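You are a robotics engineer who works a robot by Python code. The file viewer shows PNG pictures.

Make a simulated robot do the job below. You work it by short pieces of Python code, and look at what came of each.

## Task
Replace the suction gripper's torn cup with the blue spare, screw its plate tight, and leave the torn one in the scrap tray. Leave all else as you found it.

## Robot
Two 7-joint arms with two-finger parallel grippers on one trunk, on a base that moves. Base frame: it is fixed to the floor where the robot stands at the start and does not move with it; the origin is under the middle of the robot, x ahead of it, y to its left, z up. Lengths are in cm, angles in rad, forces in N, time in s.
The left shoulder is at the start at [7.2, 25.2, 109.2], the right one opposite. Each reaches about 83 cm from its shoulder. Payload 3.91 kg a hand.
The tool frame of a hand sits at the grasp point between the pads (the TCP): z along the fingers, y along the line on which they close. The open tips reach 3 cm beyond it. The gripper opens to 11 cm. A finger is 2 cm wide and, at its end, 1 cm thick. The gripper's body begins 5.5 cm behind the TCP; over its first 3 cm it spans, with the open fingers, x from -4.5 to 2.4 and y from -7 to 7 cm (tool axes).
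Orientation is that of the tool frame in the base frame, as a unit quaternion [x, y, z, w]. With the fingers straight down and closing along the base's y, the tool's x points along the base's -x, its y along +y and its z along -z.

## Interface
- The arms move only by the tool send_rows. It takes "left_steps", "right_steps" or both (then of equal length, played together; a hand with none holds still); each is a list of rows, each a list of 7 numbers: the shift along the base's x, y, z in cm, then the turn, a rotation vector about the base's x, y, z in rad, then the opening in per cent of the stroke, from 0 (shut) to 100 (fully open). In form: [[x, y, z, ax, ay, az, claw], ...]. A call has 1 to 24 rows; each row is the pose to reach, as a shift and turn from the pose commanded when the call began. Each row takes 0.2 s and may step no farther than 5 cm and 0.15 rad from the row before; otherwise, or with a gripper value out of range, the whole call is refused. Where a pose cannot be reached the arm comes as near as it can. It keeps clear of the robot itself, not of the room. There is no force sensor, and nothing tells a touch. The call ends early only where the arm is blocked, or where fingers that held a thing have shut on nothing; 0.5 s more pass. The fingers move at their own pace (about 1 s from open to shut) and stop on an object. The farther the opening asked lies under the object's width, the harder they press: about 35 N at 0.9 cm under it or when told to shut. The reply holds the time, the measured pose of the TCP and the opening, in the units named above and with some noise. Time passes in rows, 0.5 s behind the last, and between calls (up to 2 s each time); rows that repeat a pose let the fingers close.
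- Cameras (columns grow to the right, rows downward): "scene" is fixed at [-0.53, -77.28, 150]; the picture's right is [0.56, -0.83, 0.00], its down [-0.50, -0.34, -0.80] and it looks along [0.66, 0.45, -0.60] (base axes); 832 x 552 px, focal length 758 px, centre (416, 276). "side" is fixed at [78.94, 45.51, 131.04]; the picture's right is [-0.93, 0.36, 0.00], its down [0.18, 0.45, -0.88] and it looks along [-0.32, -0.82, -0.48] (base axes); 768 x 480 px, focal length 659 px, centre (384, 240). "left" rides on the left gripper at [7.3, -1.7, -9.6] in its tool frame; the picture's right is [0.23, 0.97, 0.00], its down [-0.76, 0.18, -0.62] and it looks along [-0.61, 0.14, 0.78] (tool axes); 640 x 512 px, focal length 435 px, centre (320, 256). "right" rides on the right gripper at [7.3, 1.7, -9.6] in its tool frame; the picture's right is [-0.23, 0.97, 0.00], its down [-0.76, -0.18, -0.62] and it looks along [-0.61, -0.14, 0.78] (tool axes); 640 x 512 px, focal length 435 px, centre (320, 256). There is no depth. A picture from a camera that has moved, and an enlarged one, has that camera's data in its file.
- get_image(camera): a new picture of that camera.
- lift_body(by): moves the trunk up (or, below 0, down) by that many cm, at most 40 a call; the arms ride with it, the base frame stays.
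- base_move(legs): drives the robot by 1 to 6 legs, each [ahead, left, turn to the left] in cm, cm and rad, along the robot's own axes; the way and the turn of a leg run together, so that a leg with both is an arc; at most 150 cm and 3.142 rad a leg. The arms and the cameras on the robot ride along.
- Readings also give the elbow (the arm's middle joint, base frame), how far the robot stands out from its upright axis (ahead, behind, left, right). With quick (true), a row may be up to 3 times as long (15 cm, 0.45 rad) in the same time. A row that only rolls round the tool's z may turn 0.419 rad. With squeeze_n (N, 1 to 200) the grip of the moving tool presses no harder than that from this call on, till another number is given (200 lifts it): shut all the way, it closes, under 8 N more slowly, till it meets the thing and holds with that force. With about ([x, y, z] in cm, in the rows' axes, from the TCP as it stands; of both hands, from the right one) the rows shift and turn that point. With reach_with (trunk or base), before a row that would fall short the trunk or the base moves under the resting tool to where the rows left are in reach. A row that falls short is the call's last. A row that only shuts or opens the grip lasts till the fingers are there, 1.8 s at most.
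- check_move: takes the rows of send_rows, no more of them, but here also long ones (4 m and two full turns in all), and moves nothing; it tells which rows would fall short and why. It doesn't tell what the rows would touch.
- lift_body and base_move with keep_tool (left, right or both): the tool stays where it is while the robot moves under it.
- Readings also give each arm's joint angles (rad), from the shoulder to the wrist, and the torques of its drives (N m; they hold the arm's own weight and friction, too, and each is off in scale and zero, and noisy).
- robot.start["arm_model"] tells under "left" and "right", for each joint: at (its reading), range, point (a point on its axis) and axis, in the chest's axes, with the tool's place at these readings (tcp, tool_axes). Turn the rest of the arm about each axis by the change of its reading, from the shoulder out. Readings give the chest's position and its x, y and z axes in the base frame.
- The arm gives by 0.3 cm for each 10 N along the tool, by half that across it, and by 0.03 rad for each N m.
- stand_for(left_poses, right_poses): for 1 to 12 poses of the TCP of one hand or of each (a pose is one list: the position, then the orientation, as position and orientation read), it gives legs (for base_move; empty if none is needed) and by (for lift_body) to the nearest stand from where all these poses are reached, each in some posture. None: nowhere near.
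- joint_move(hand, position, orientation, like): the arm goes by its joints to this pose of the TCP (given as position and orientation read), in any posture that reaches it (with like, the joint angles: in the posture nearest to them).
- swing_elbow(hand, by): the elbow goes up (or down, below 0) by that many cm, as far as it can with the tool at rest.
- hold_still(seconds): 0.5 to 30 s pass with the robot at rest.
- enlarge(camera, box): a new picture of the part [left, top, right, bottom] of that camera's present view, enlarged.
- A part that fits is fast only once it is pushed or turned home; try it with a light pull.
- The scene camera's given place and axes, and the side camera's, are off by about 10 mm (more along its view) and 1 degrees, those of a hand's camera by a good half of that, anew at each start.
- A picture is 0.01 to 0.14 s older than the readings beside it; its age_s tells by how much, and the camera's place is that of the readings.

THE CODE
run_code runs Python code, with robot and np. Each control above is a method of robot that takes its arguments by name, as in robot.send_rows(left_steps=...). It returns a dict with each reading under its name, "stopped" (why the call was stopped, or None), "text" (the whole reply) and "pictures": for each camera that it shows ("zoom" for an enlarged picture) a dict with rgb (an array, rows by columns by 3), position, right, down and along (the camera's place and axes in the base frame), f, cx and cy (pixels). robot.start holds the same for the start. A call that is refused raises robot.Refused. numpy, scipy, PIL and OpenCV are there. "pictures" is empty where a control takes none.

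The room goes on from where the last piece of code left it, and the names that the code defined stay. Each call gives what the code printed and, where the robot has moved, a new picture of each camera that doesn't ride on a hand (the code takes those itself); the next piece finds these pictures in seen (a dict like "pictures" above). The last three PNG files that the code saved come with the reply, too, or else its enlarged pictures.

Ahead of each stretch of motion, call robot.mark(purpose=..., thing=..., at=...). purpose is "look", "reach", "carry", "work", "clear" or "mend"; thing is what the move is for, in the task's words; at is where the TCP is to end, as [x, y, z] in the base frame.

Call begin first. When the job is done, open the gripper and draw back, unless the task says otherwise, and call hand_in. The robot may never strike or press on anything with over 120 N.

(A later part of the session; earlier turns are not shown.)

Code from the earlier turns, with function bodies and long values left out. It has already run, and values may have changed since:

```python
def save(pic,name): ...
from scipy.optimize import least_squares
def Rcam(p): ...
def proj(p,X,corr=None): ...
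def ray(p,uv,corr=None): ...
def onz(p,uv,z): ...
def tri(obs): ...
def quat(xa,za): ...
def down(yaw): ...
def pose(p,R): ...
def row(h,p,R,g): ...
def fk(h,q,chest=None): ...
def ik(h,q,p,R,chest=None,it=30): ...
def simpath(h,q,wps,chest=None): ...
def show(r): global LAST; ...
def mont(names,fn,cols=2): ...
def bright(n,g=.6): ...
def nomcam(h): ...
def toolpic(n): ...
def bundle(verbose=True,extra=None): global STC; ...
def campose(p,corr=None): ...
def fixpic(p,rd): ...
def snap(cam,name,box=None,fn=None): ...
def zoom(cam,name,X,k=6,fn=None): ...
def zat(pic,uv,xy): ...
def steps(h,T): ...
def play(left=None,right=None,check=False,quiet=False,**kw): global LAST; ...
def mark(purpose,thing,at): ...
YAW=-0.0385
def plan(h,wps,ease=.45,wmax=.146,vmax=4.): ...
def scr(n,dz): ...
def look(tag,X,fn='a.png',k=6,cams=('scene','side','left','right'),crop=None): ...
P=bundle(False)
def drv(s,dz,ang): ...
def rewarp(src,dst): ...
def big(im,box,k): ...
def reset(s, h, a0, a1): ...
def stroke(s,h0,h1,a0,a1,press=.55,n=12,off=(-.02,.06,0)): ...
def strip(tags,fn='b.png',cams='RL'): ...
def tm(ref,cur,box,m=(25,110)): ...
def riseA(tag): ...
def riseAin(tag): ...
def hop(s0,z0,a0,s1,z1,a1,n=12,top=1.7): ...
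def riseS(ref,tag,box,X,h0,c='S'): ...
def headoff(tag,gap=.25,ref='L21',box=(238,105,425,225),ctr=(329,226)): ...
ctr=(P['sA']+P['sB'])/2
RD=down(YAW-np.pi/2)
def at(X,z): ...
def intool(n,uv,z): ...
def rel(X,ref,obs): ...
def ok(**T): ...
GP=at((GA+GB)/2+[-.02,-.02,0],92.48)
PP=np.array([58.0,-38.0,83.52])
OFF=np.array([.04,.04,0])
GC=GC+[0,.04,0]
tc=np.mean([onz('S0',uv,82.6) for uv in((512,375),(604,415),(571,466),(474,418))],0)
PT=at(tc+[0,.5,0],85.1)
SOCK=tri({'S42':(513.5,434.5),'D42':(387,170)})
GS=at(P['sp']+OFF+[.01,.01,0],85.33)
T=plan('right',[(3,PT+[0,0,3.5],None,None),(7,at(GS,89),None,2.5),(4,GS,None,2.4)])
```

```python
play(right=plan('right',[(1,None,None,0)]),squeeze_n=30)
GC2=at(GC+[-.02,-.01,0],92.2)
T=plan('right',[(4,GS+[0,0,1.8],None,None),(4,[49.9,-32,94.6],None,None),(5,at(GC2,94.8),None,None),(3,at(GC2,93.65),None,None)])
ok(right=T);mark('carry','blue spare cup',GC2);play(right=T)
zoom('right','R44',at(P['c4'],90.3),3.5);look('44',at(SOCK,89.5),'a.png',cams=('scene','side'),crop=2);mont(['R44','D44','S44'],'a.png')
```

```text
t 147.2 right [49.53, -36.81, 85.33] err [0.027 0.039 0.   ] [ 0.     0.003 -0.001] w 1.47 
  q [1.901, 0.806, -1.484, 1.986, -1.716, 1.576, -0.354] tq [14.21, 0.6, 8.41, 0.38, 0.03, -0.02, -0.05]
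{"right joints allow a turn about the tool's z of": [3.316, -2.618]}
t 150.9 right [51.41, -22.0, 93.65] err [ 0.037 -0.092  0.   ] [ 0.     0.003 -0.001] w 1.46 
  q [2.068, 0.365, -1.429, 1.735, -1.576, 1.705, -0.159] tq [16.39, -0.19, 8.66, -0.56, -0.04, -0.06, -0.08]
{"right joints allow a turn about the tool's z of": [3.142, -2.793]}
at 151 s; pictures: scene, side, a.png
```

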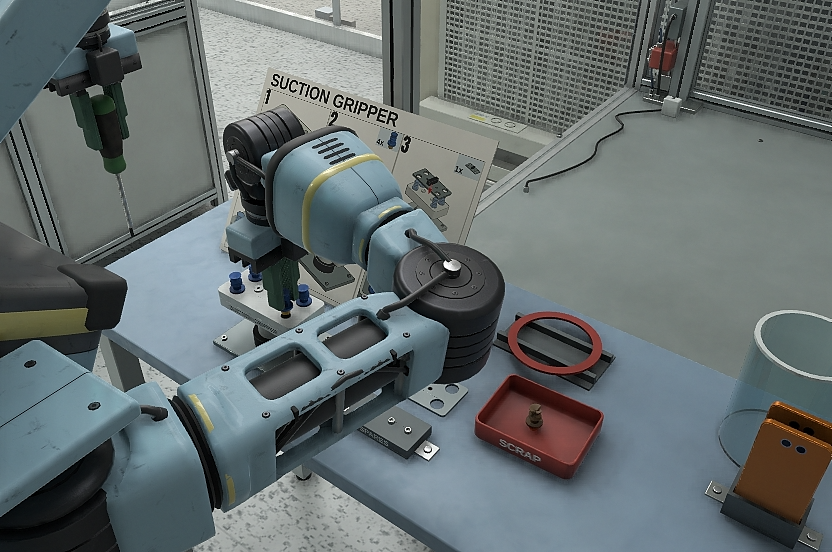

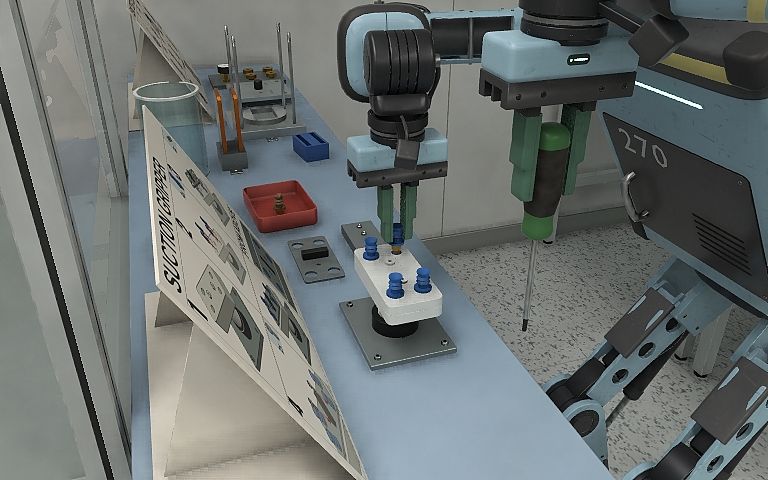

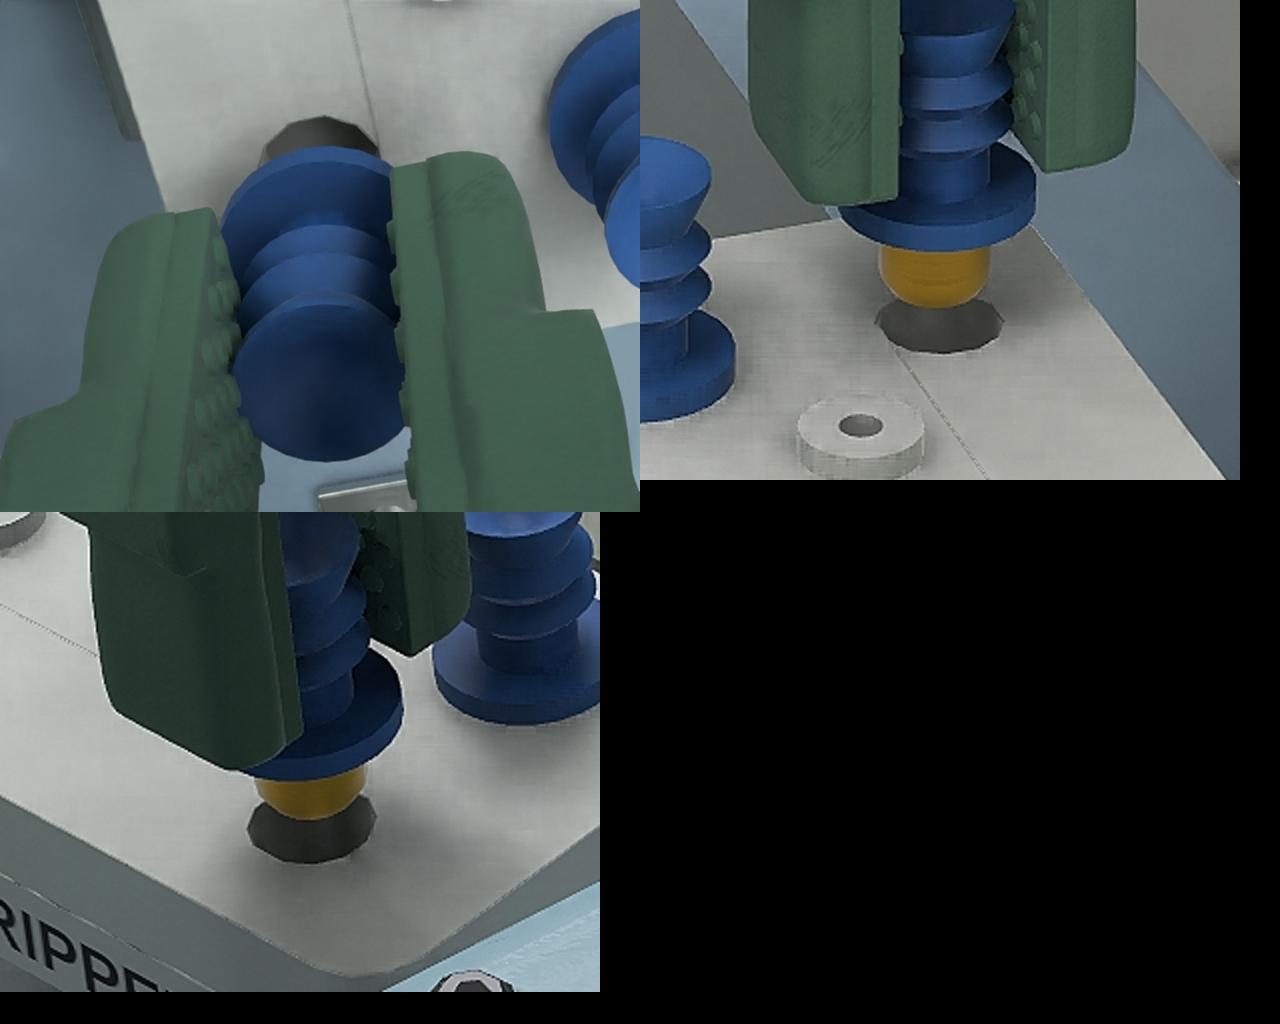

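```python
GC2=GC2+[-.05,.01,0]
mark('work','blue spare cup',GC2)
play(right=plan('right',[(2,at(GC2,93.2),None,None),(4,at(GC2,92.1),None,None),(2,at(GC2,91.7),None,None)]))
zoom('right','R45',at(P['c4'],89.8),3.5);look('45',at(SOCK,89.5),'a.png',cams=('scene','side'),crop=2);mont(['R45','D45','S45'],'a.png')
```

```text
t 152.6 right [51.37, -21.91, 92.11] err [ 0.047 -0.012  0.41 ] [ 0.     0.003 -0.001] w 1.46 
  q [2.046, 0.367, -1.443, 1.74, -1.602, 1.684, -0.161] tq [12.1, -0.66, 5.43, -0.61, -0.19, -0.24, -0.07]
{"right joints allow a turn about the tool's z of": [3.142, -2.793]}
at 153 s; pictures: scene, side, a.png
```

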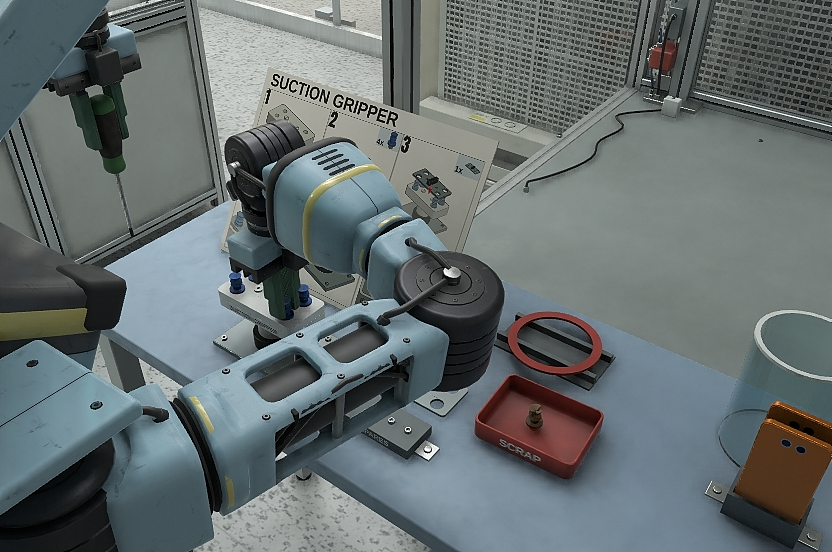

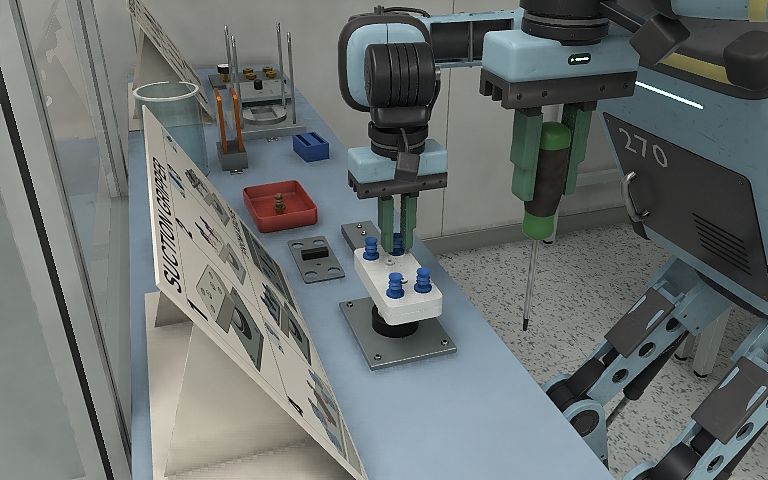

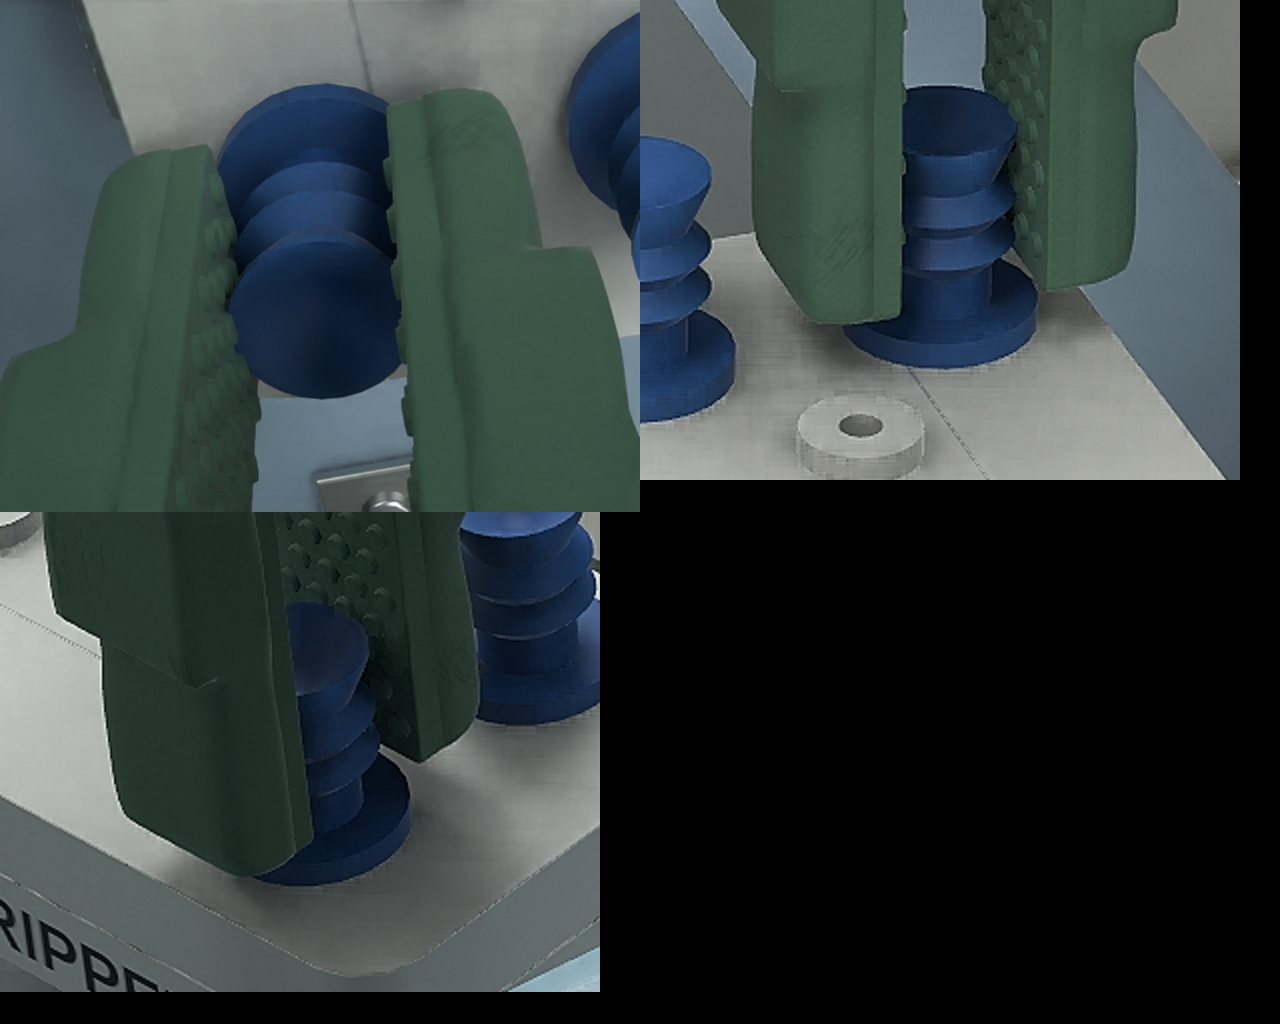

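```python
play(right=plan('right',[(2,at(GC2,92.29),None,None)]))
look('46',at(SOCK,89.5),'a.png',cams=('scene','side'),crop=2)
mont([big(rewarp(n,'D45'),(180,200,420,400),2) for n in('D36','D45','D46')]+[big(rewarp(n,'S45'),(190,200,430,400),2) for n in('S36','S45','S46')],'a.png',3)
print(tm('D45','D46',(250,310,400,380),(10,30)))
```

```text
t 153.5 right [51.37, -21.88, 92.33] err [0.047 0.018 0.04 ] [ 0.     0.003 -0.001] w 1.46 
  q [2.047, 0.367, -1.443, 1.74, -1.599, 1.688, -0.159] tq [16.91, 0.31, 8.9, 0.14, 0.12, 0.1, -0.01]
{"right joints allow a turn about the tool's z of": [3.142, -2.793]}
(array([ 0, -3]), 0.9669723510742188)
at 153 s; pictures: scene, side, a.png
```

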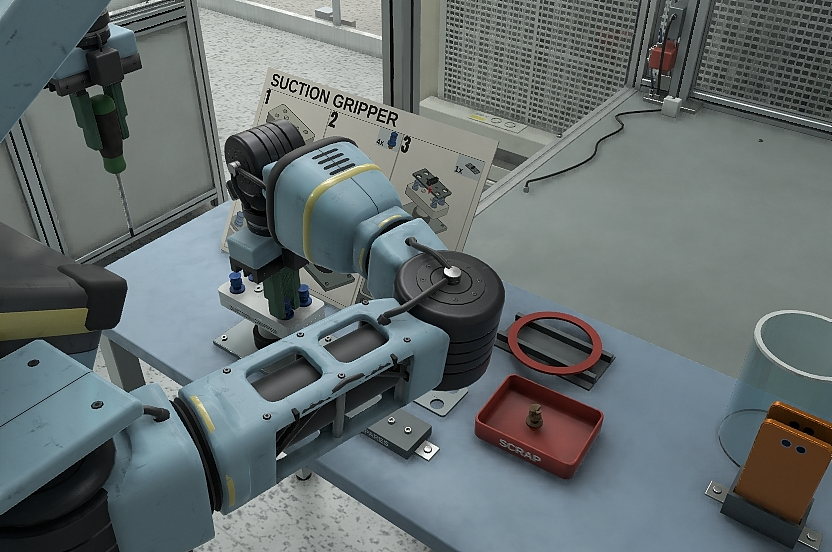

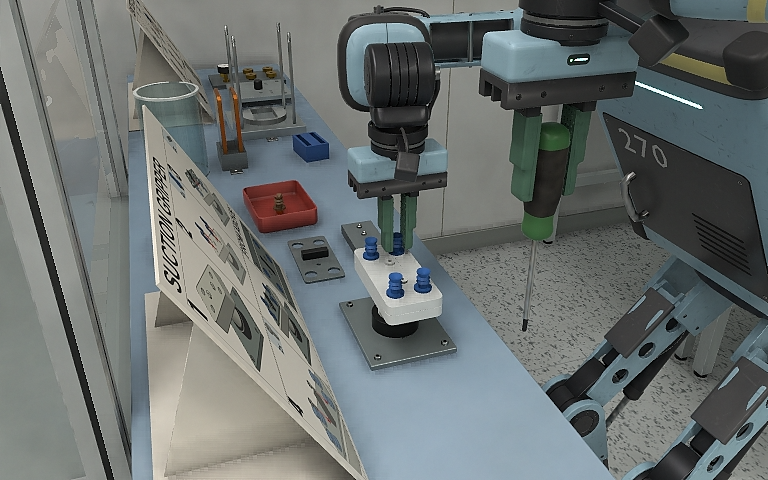

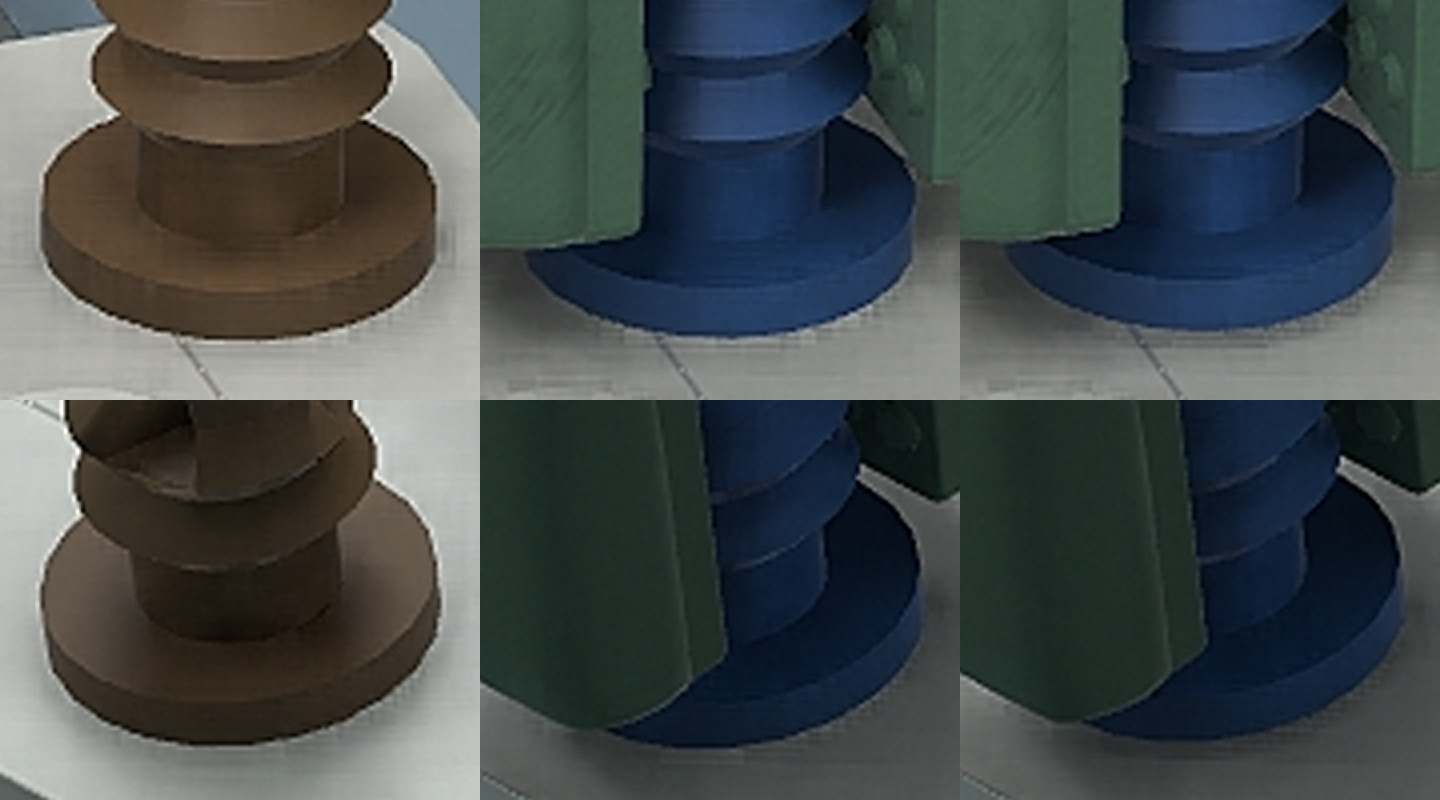

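```python
play(right=plan('right',[(4,at(GC2,91.25),None,None)]))
look('47',at(SOCK,89.5),'a.png',cams=('scene','side'),crop=2)
play(right=plan('right',[(3,at(GC2,92.38),None,None)]))
look('48',at(SOCK,89.5),'a.png',cams=('scene','side'),crop=2)
mont([big(rewarp(n,'D45'),(180,200,420,400),2) for n in('D36','D47','D48','D39','D45','D46')],'a.png',3)
print(tm('D45','D47',(250,310,400,380),(10,30)),tm('D45','D48',(250,310,400,380),(10,30)))
```

```text
t 154.5 right [51.28, -22.0, 92.2] err [-0.043 -0.102  0.95 ] [ 0.     0.    -0.004] w 1.46 
  q [2.044, 0.367, -1.443, 1.74, -1.604, 1.684, -0.161] tq [8.27, -0.8, 2.28, -0.4, -0.26, -0.58, -0.03]
{"right joints allow a turn about the tool's z of": [3.142, -2.793]}
t 155.5 right [51.26, -22.03, 92.33] err [-0.063 -0.132 -0.05 ] [ 0.     0.003 -0.004] w 1.46 
  q [2.047, 0.368, -1.44, 1.742, -1.599, 1.689, -0.159] tq [16.9, -0.27, 8.87, -0.17, 0.07, 0.06, -0.04]
{"right joints allow a turn about the tool's z of": [3.142, -2.793]}
(array([ 2, -1]), 0.9857520461082458) (array([ 0, -1]), 0.922926664352417)
at 156 s; pictures: scene, side, a.png
```

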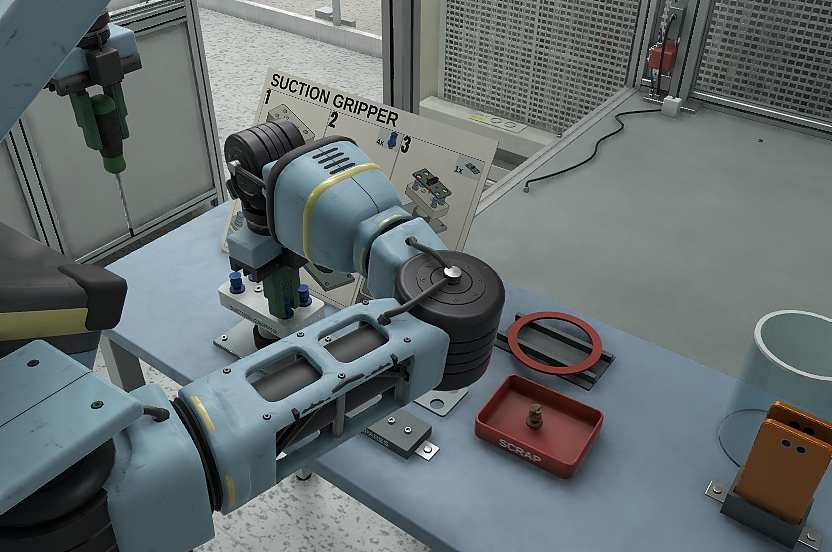

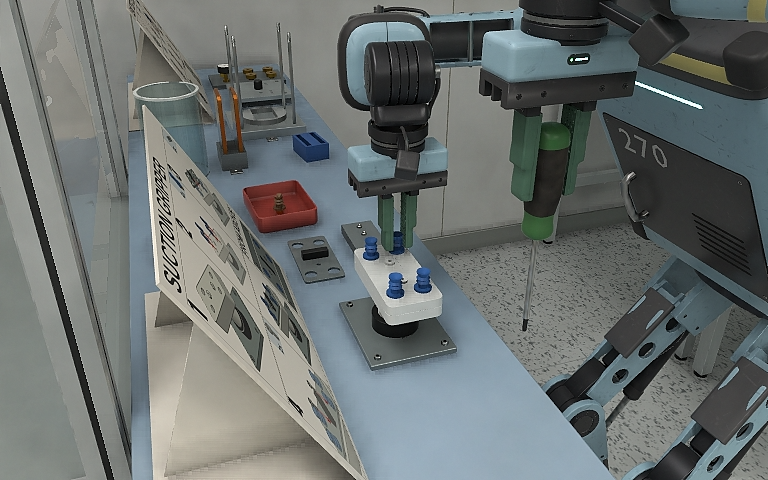

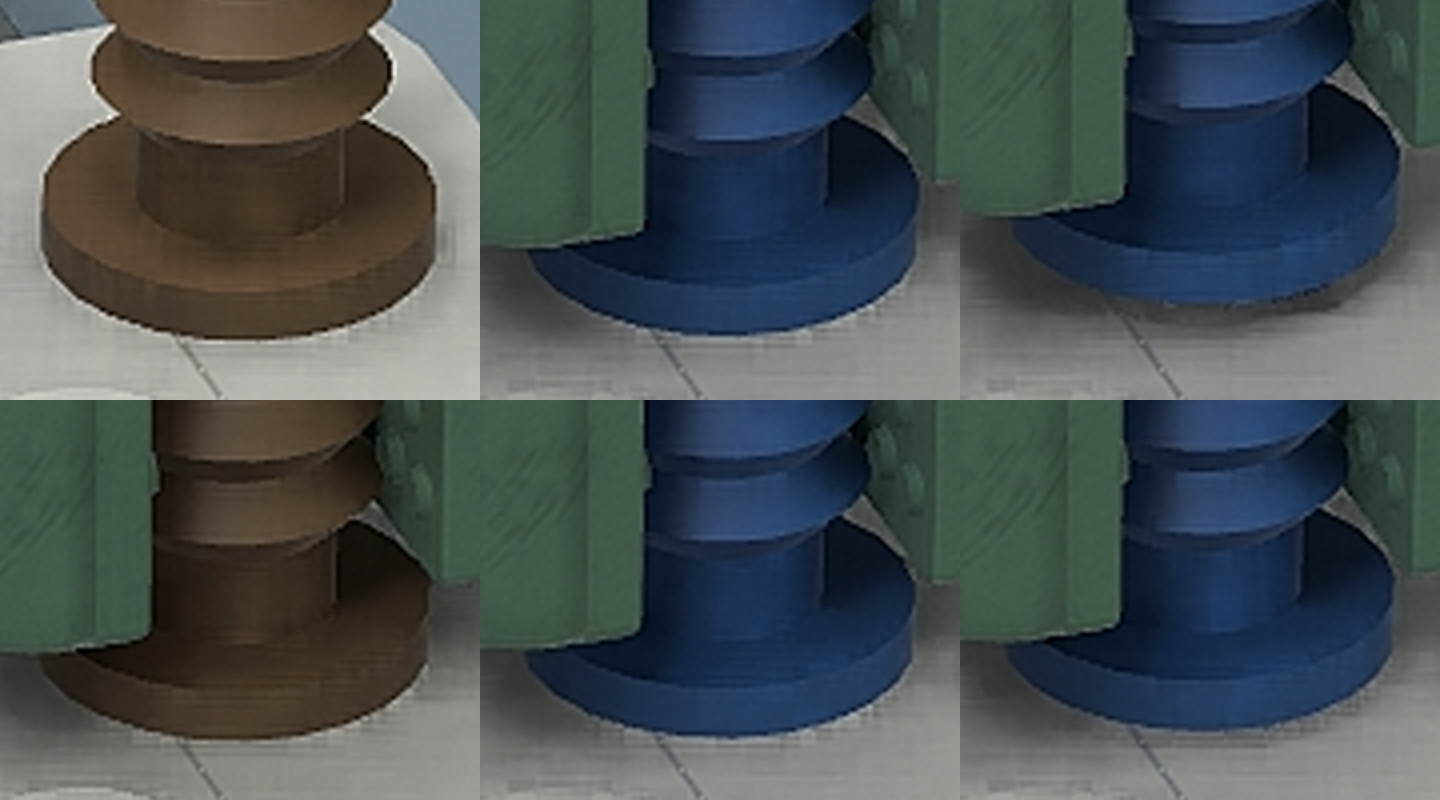

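```python
GC2=GC2+[.015,.015,0]
play(right=plan('right',[(2,at(GC2,92.08),None,None)]))
mark('clear','blue spare cup',at(GC2,95))
play(right=plan('right',[(1,None,None,2.25)]))
PP2=PP+[0,-.04,.08]
T=plan('right',[(4,at(GC2,94.6),None,None),(5,[56,-32,94],None,4),(5,at(PP2,86.5),None,5.2),(3,PP2,None,5.0)])
ok(right=T);mark('reach','plate',PP2);play(right=T)
snap('right','R49a',[130,0,430,240]);zoom('right','R49',at(PP,80.8),3);mont(['R49a','R49'],'a.png');look('50',ctr,'b.png',k=6,cams=('scene','side'))
```

```text
t 156.1 right [51.34, -22.01, 92.14] err [ 0.002 -0.127  0.06 ] [ 0.     0.003 -0.004] w 1.46 
  q [2.044, 0.367, -1.442, 1.742, -1.602, 1.688, -0.159] tq [15.02, -0.19, 7.6, -0.02, -0.12, -0.22, -0.04]
{"right joints allow a turn about the tool's z of": [3.142, -2.793]}
t 156.7 right [51.39, -22.01, 92.16] err [ 0.052 -0.127  0.08 ] [ 0.     0.    -0.004] w 2.25 
  q [2.042, 0.368, -1.443, 1.744, -1.606, 1.686, -0.157] tq [16.35, 0.37, 8.72, -0.04, 0.07, 0.01, -0.05]
{"right joints allow a turn about the tool's z of": [3.142, -2.793]}
t 160.5 right [58.02, -38.04, 83.55] err [ 0.02  0.   -0.05] [ 0.001 -0.001 -0.004] w 4.95 
  q [1.895, 0.691, -1.48, 1.627, -1.73, 1.538, -0.597] tq [16.43, 1.18, 8.63, 0.63, 0.01, -0.03, -0.05]
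{"right joints allow a turn about the tool's z of": [3.665, -2.269]}
at 161 s; pictures: scene, side, a.png, b.png
```

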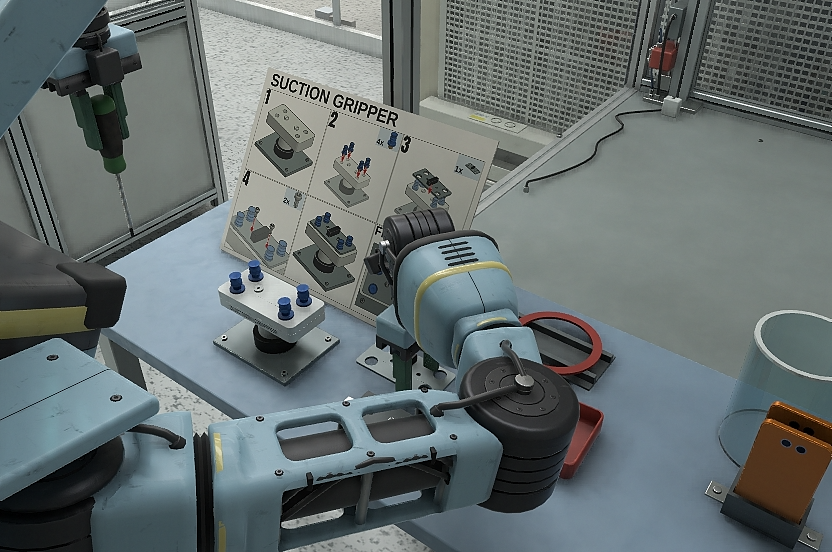

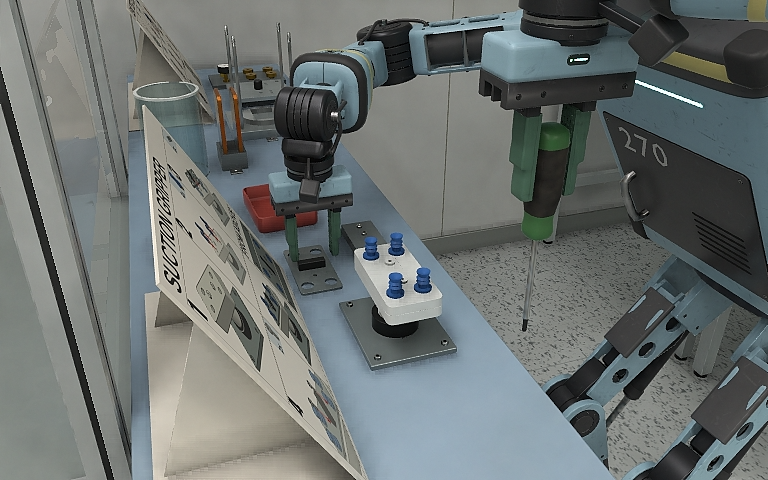

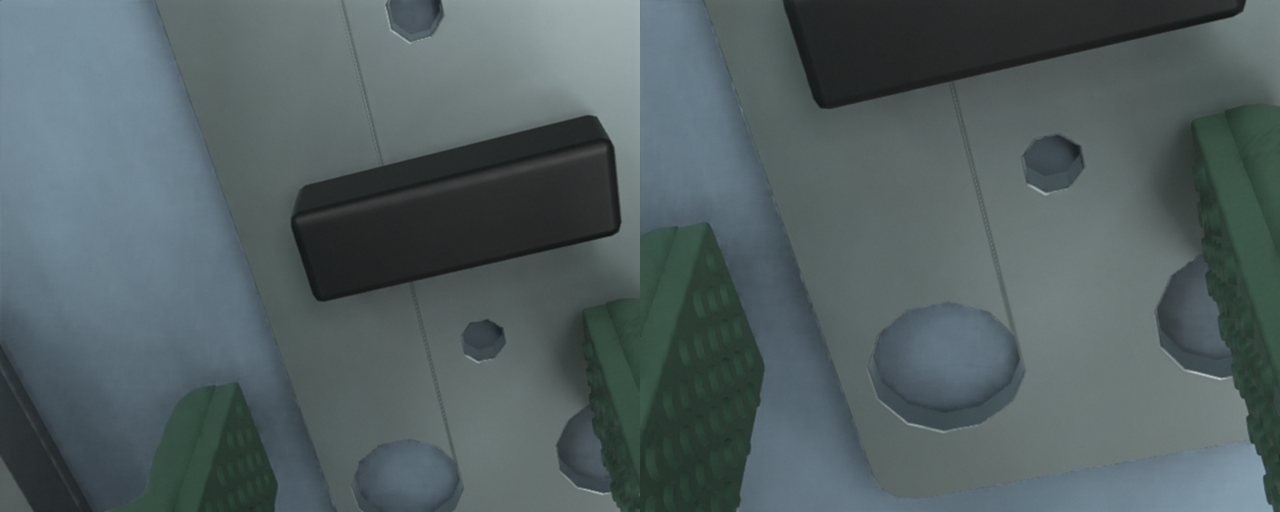

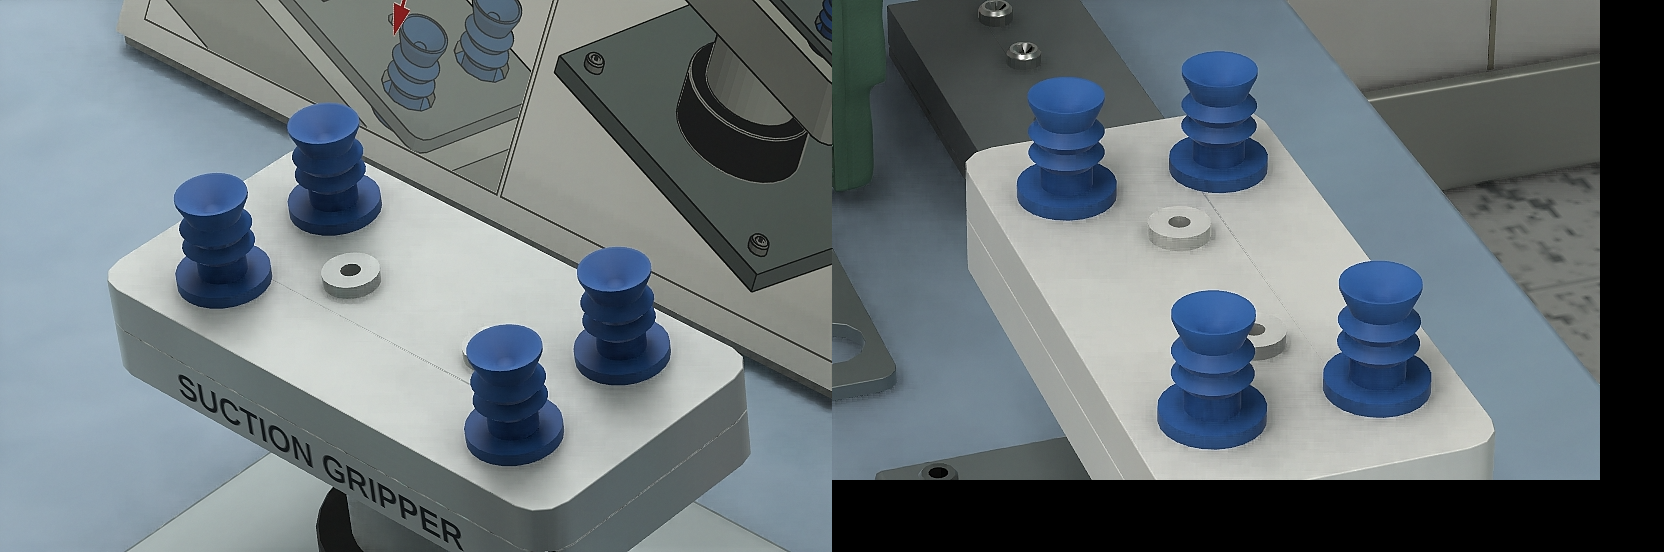

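```python
zt=83.58-80.40
a,b=intool('R49a',(414.5,11),zt),intool('R49a',(483.5,341),zt);b2=intool('R49',(412.5,164.5),zt);print(a,b,b2)
s1,s2=intool('R49a',(343.5,0),zt),intool('R49a',(456,462),zt);print('seam',(s1-s2)[1]/(s1-s2)[0],'holes',(a-b)[1]/(a-b)[0])
s1,s2=intool('R37a',(281,128),zt),intool('R37a',(397,510),zt);print('seam before',(s1-s2)[1]/(s1-s2)[0])
e1,e2=intool('R49a',(155,0),zt),intool('R49a',(335,510),zt);print('edge',(e1-e2)[1]/(e1-e2)[0])
for p,R,g in T: print(np.round(p,1),round(g*.11,1),end='; ')
snap('right','R49f',None,'a.png');zoom('side','D49',at(PP,81),3,'b.png')
```

```text
[5.021 1.069 3.18 ] [0.642 1.11  3.18 ] [0.641 1.102 3.18 ]
seam -0.003309501521118589 holes -0.009298148597508223
seam before -0.004661371128031848
edge -0.0031745314747474046
[ 51.3 -21.9  92.6] 2.3; [ 51.3 -21.9  93.5] 2.3; [ 51.3 -21.9  94.3] 2.3; [ 51.3 -21.9  94.6] 2.3; [ 51.7 -22.7  94.6] 2.6; [ 52.7 -24.7  94.5] 3.0; [ 54.  -27.3  94.4] 3.3; [ 55.2 -30.   94.2] 3.7; [ 56. -32.  94.] 4.0; [ 56.6 -33.6  93.3] 4.2; [ 57.1 -35.2  91.8] 4.5; [ 57.6 -36.6  89.9] 4.7; [ 57.9 -37.7  88. ] 5.0; [ 58.  -38.   86.5] 5.2; [ 58.  -38.   85.3] 5.1; [ 58.  -38.   84.3] 5.1; [ 58.  -38.   83.6] 5.0;
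at 161 s; pictures: a.png, b.png
```

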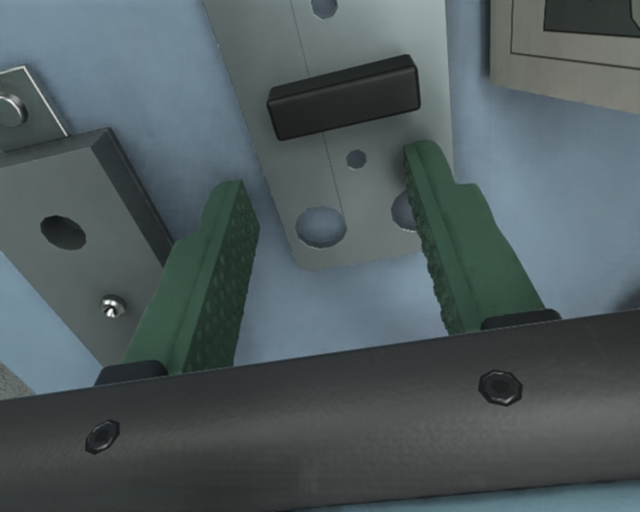

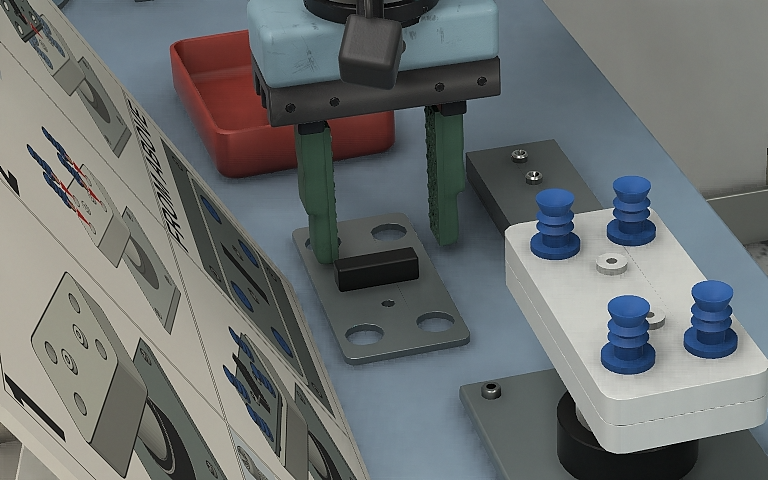

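```python
d=RD.apply([2.81,1.09,0]);PP3=PP2+d
T=plan('right',[(3,PP2+[d[0]*.9,.5,.6],None,5.4),(3,PP3+[0,-.3,.4],None,5.2),(2,PP3,None,5.0)])
ok(right=T);mark('mend','plate',PP3);play(right=T)
snap('right','R51a',[130,0,430,240]);dd=tm('R37a','R51a',(350,225,415,295),(60,60));print(dd)
if abs(dd[0]).max()<12 and dd[1]>.7: play(right=plan('right',[(1,None,None,0)]),squeeze_n=25)
snap('right','R52a',[130,0,430,240]);mont(['R34a','R52a'],'a.png')
```

```text
t 162.6 right [59.14, -35.27, 83.55] err [-0.057  0.004 -0.05 ] [ 0.001  0.001 -0.004] w 5.05 
  q [1.923, 0.606, -1.508, 1.557, -1.717, 1.531, -0.578] tq [16.95, 0.39, 8.73, 0.42, 0.02, 0.03, -0.02]
{"right joints allow a turn about the tool's z of": [3.665, -2.443]}
(array([ 4, -6]), 0.969653844833374)
t 163.5 right [59.16, -35.26, 83.56] err [-0.037  0.014 -0.04 ] [ 0.001  0.001 -0.004] w 3.94 
  q [1.922, 0.606, -1.506, 1.557, -1.716, 1.531, -0.579] tq [17.36, 0.15, 8.67, 0.42, 0.06, 0.01, -0.05]
{"right joints allow a turn about the tool's z of": [3.665, -2.443]}
at 164 s; pictures: scene, side, a.png
```

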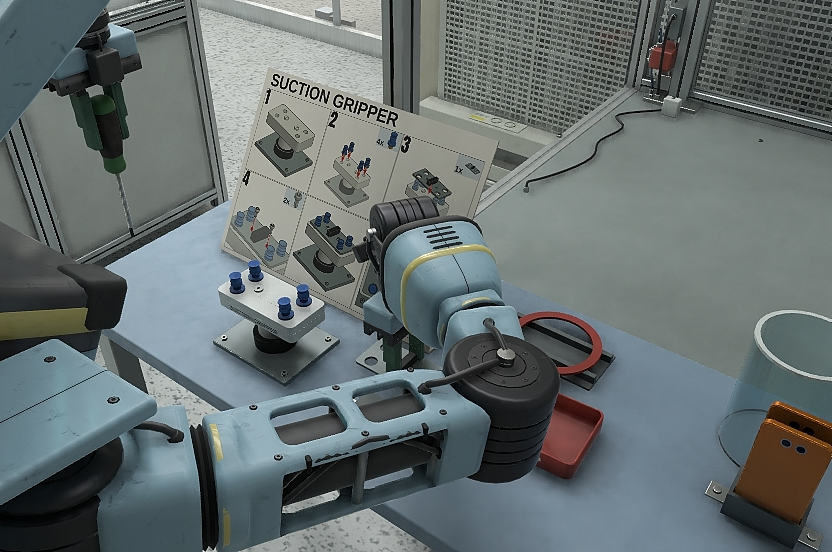

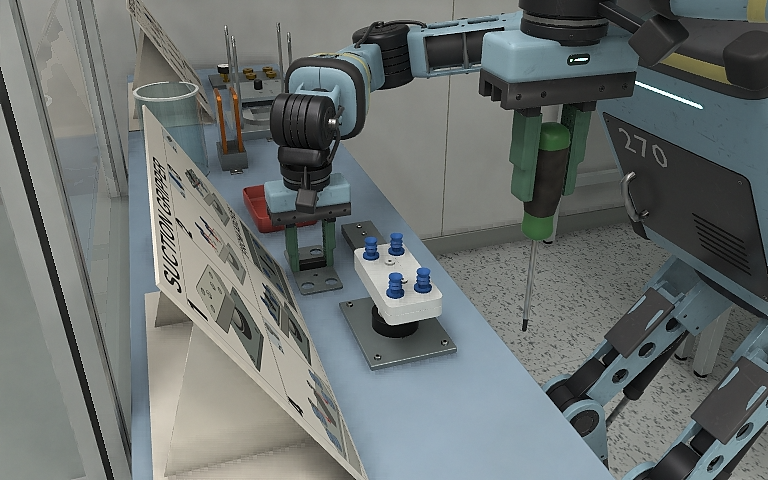

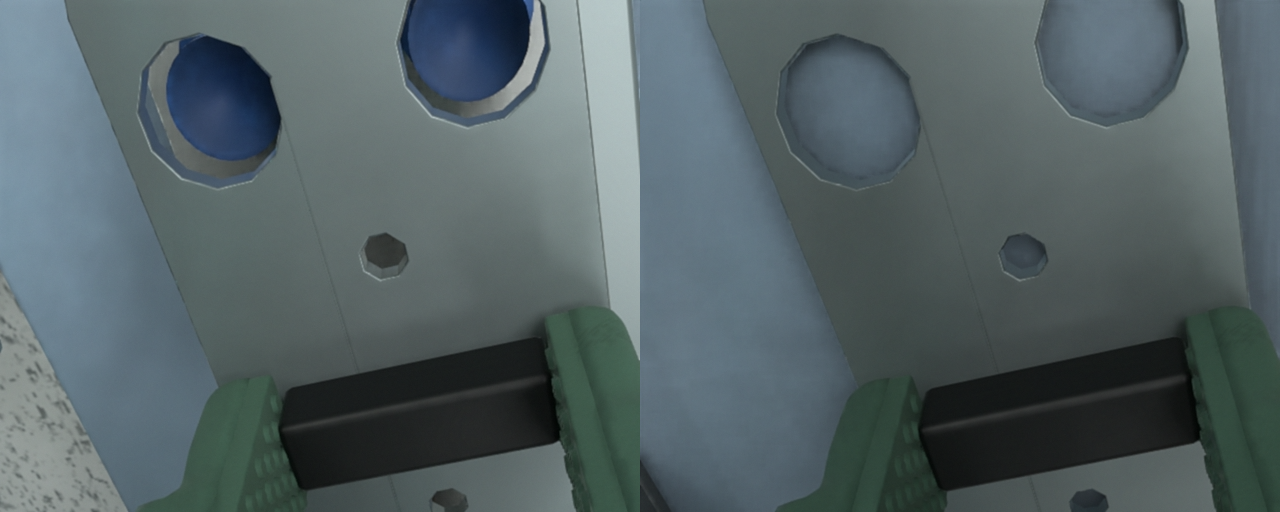

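```python
GP2=GP+[-.025,0,0]
T=plan('right',[(2,PP3+[0,0,2.5],None,None),(5,[57,-32.5,95.6],None,None),(7,at(GP2,96),None,None),(2,GP2+[0,0,2.45],None,None)])
ok(right=T);mark('carry','plate',GP2);play(right=T)
snap('right','R53a',[130,0,430,240]);zoom('side','D53',ctr);mont(['R34a','D34','R53a','D53'],'a.png')
snap('right','R53b',[180,0,400,176],'b.png')
```

```text
t 167.2 right [53.18, -17.53, 94.94] err [-0.03  -0.025  0.01 ] [ 0.     0.    -0.004] w 3.94 
  q [2.103, 0.222, -1.435, 1.564, -1.569, 1.707, -0.185] tq [17.21, -0.34, 9.04, -0.1, 0.01, -0.07, 0.0]
{"right joints allow a turn about the tool's z of": [3.142, -2.793]}
at 167 s; pictures: scene, side, a.png, b.png
```

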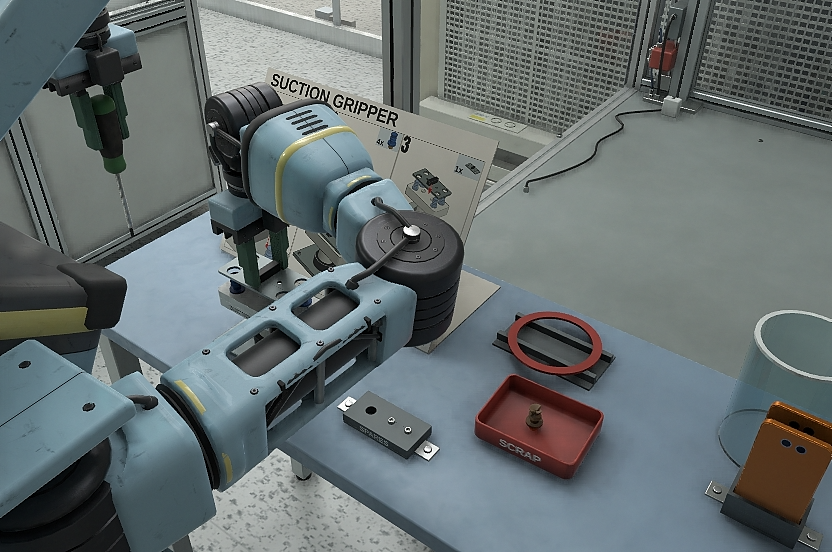

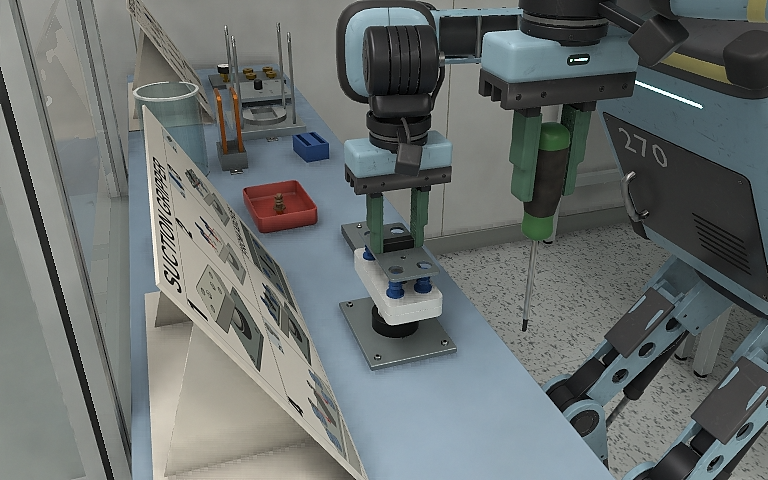

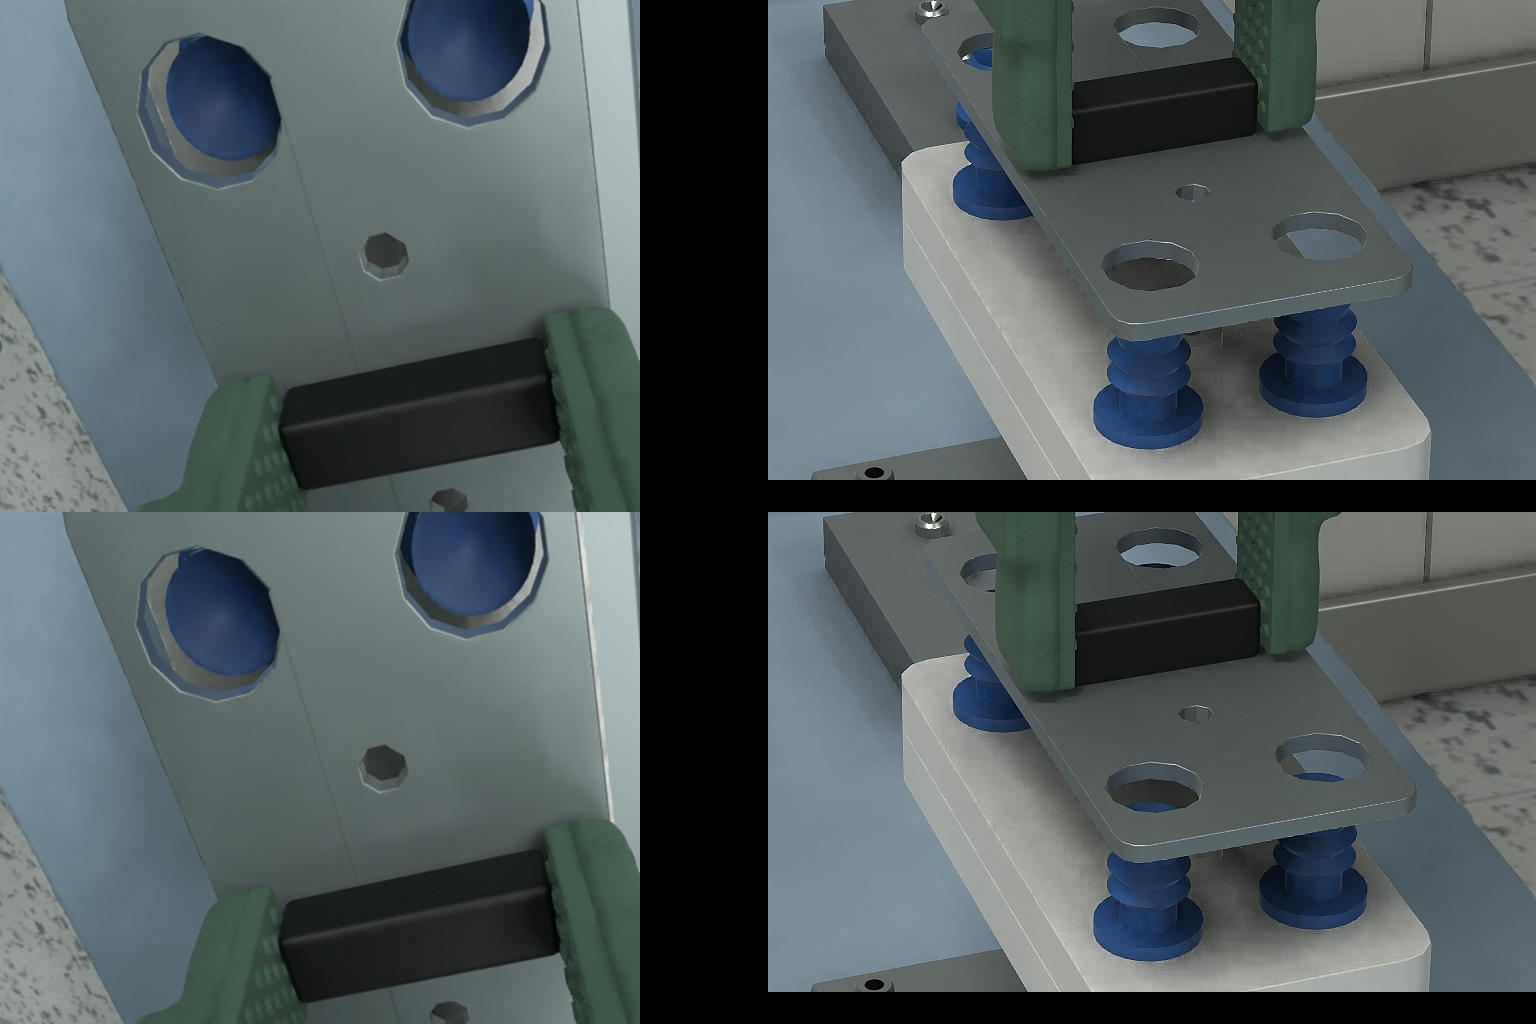

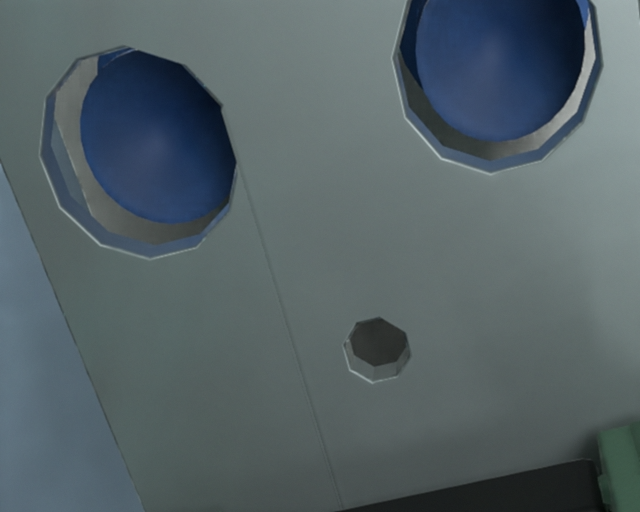

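```python
for u1,u0 in(((386,275),(381,391)),((555,245),(547,360)),((391,36),(388,142))):
    print(onz('D53',u1,89.2+2.45)-onz('D30',u0,89.2))
def circ(n,pts,z,r=None):
    X=np.array([intool(n,p,z)[:2] for p in pts])
    s=least_squares(lambda c:np.linalg.norm(X-c[:2],axis=1)-(c[2] if r is None else r),list(X.mean(0))+[.8]);return s.x
zh=3.25;zc=zh+2.45-(90.92-89.2)
h1_=circ('R53b',[(124,45),(76,58),(45,97),(39,152),(57,206),(100,245),(151,259),(200,248),(231,209),(238,158),(222,104),(186,65)],zh)
c1_=circ('R53b',[(100,68),(84,98),(81,135),(91,171),(117,204),(150,220),(185,222),(215,212)],zc,.8)
h2_=circ('R53b',[(391,57),(403,116),(441,160),(493,175),(546,162),(586,123),(604,64)],zh)
c2_=circ('R53b',[(428,5),(416,45),(422,85),(446,120),(495,141),(545,128),(575,95),(586,45)],zc,.8)
print(h1_,c1_,h2_,c2_,RD.apply(np.r_[(c1_-h1_)[:2],0]),RD.apply(np.r_[(c2_-h2_)[:2],0]))
```

```text
[-0.137 -0.178  2.45 ]
[-0.155 -0.177  2.45 ]
[-0.089 -0.146  2.45 ]
[ 4.47  -1.751  0.938] [ 4.44  -1.653  0.8  ] [4.489 1.665 0.955] [4.445 1.728 0.8  ] [ 0.096 -0.034  0.   ] [ 0.062 -0.047  0.   ]
at 167 s; pictures: none, as the robot has not moved
```

```python
GP2=GP2+[.055,-.02,0];RP=down(YAW-np.pi/2-.003)
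play(right=plan('right',[(2,GP2+[0,0,2.15],RP,None),(8,GP2+[0,0,-.2],None,None)]))
snap('right','R54a',[130,0,430,240]);zoom('side','D54',ctr);zoom('right','R54',ctr,3);mont(['R32','D30','R54','D54'],'a.png')
zoom('right','R54B',at(P['sB'],89.1),6);zoom('right','R54A',at(P['sA'],89.1),6);mont(['R54B','R54A'],'b.png')
```

```text
t 169.5 right [53.32, -17.53, 92.44] err [ 0.055 -0.005  0.16 ] [-0.001 -0.001  0.002] w 3.94 
  q [2.065, 0.225, -1.461, 1.567, -1.606, 1.672, -0.19] tq [16.05, -0.16, 7.79, -0.08, 0.0, 0.03, -0.03]
{"right joints allow a turn about the tool's z of": [3.142, -2.793]}
at 170 s; pictures: scene, side, a.png, b.png
```

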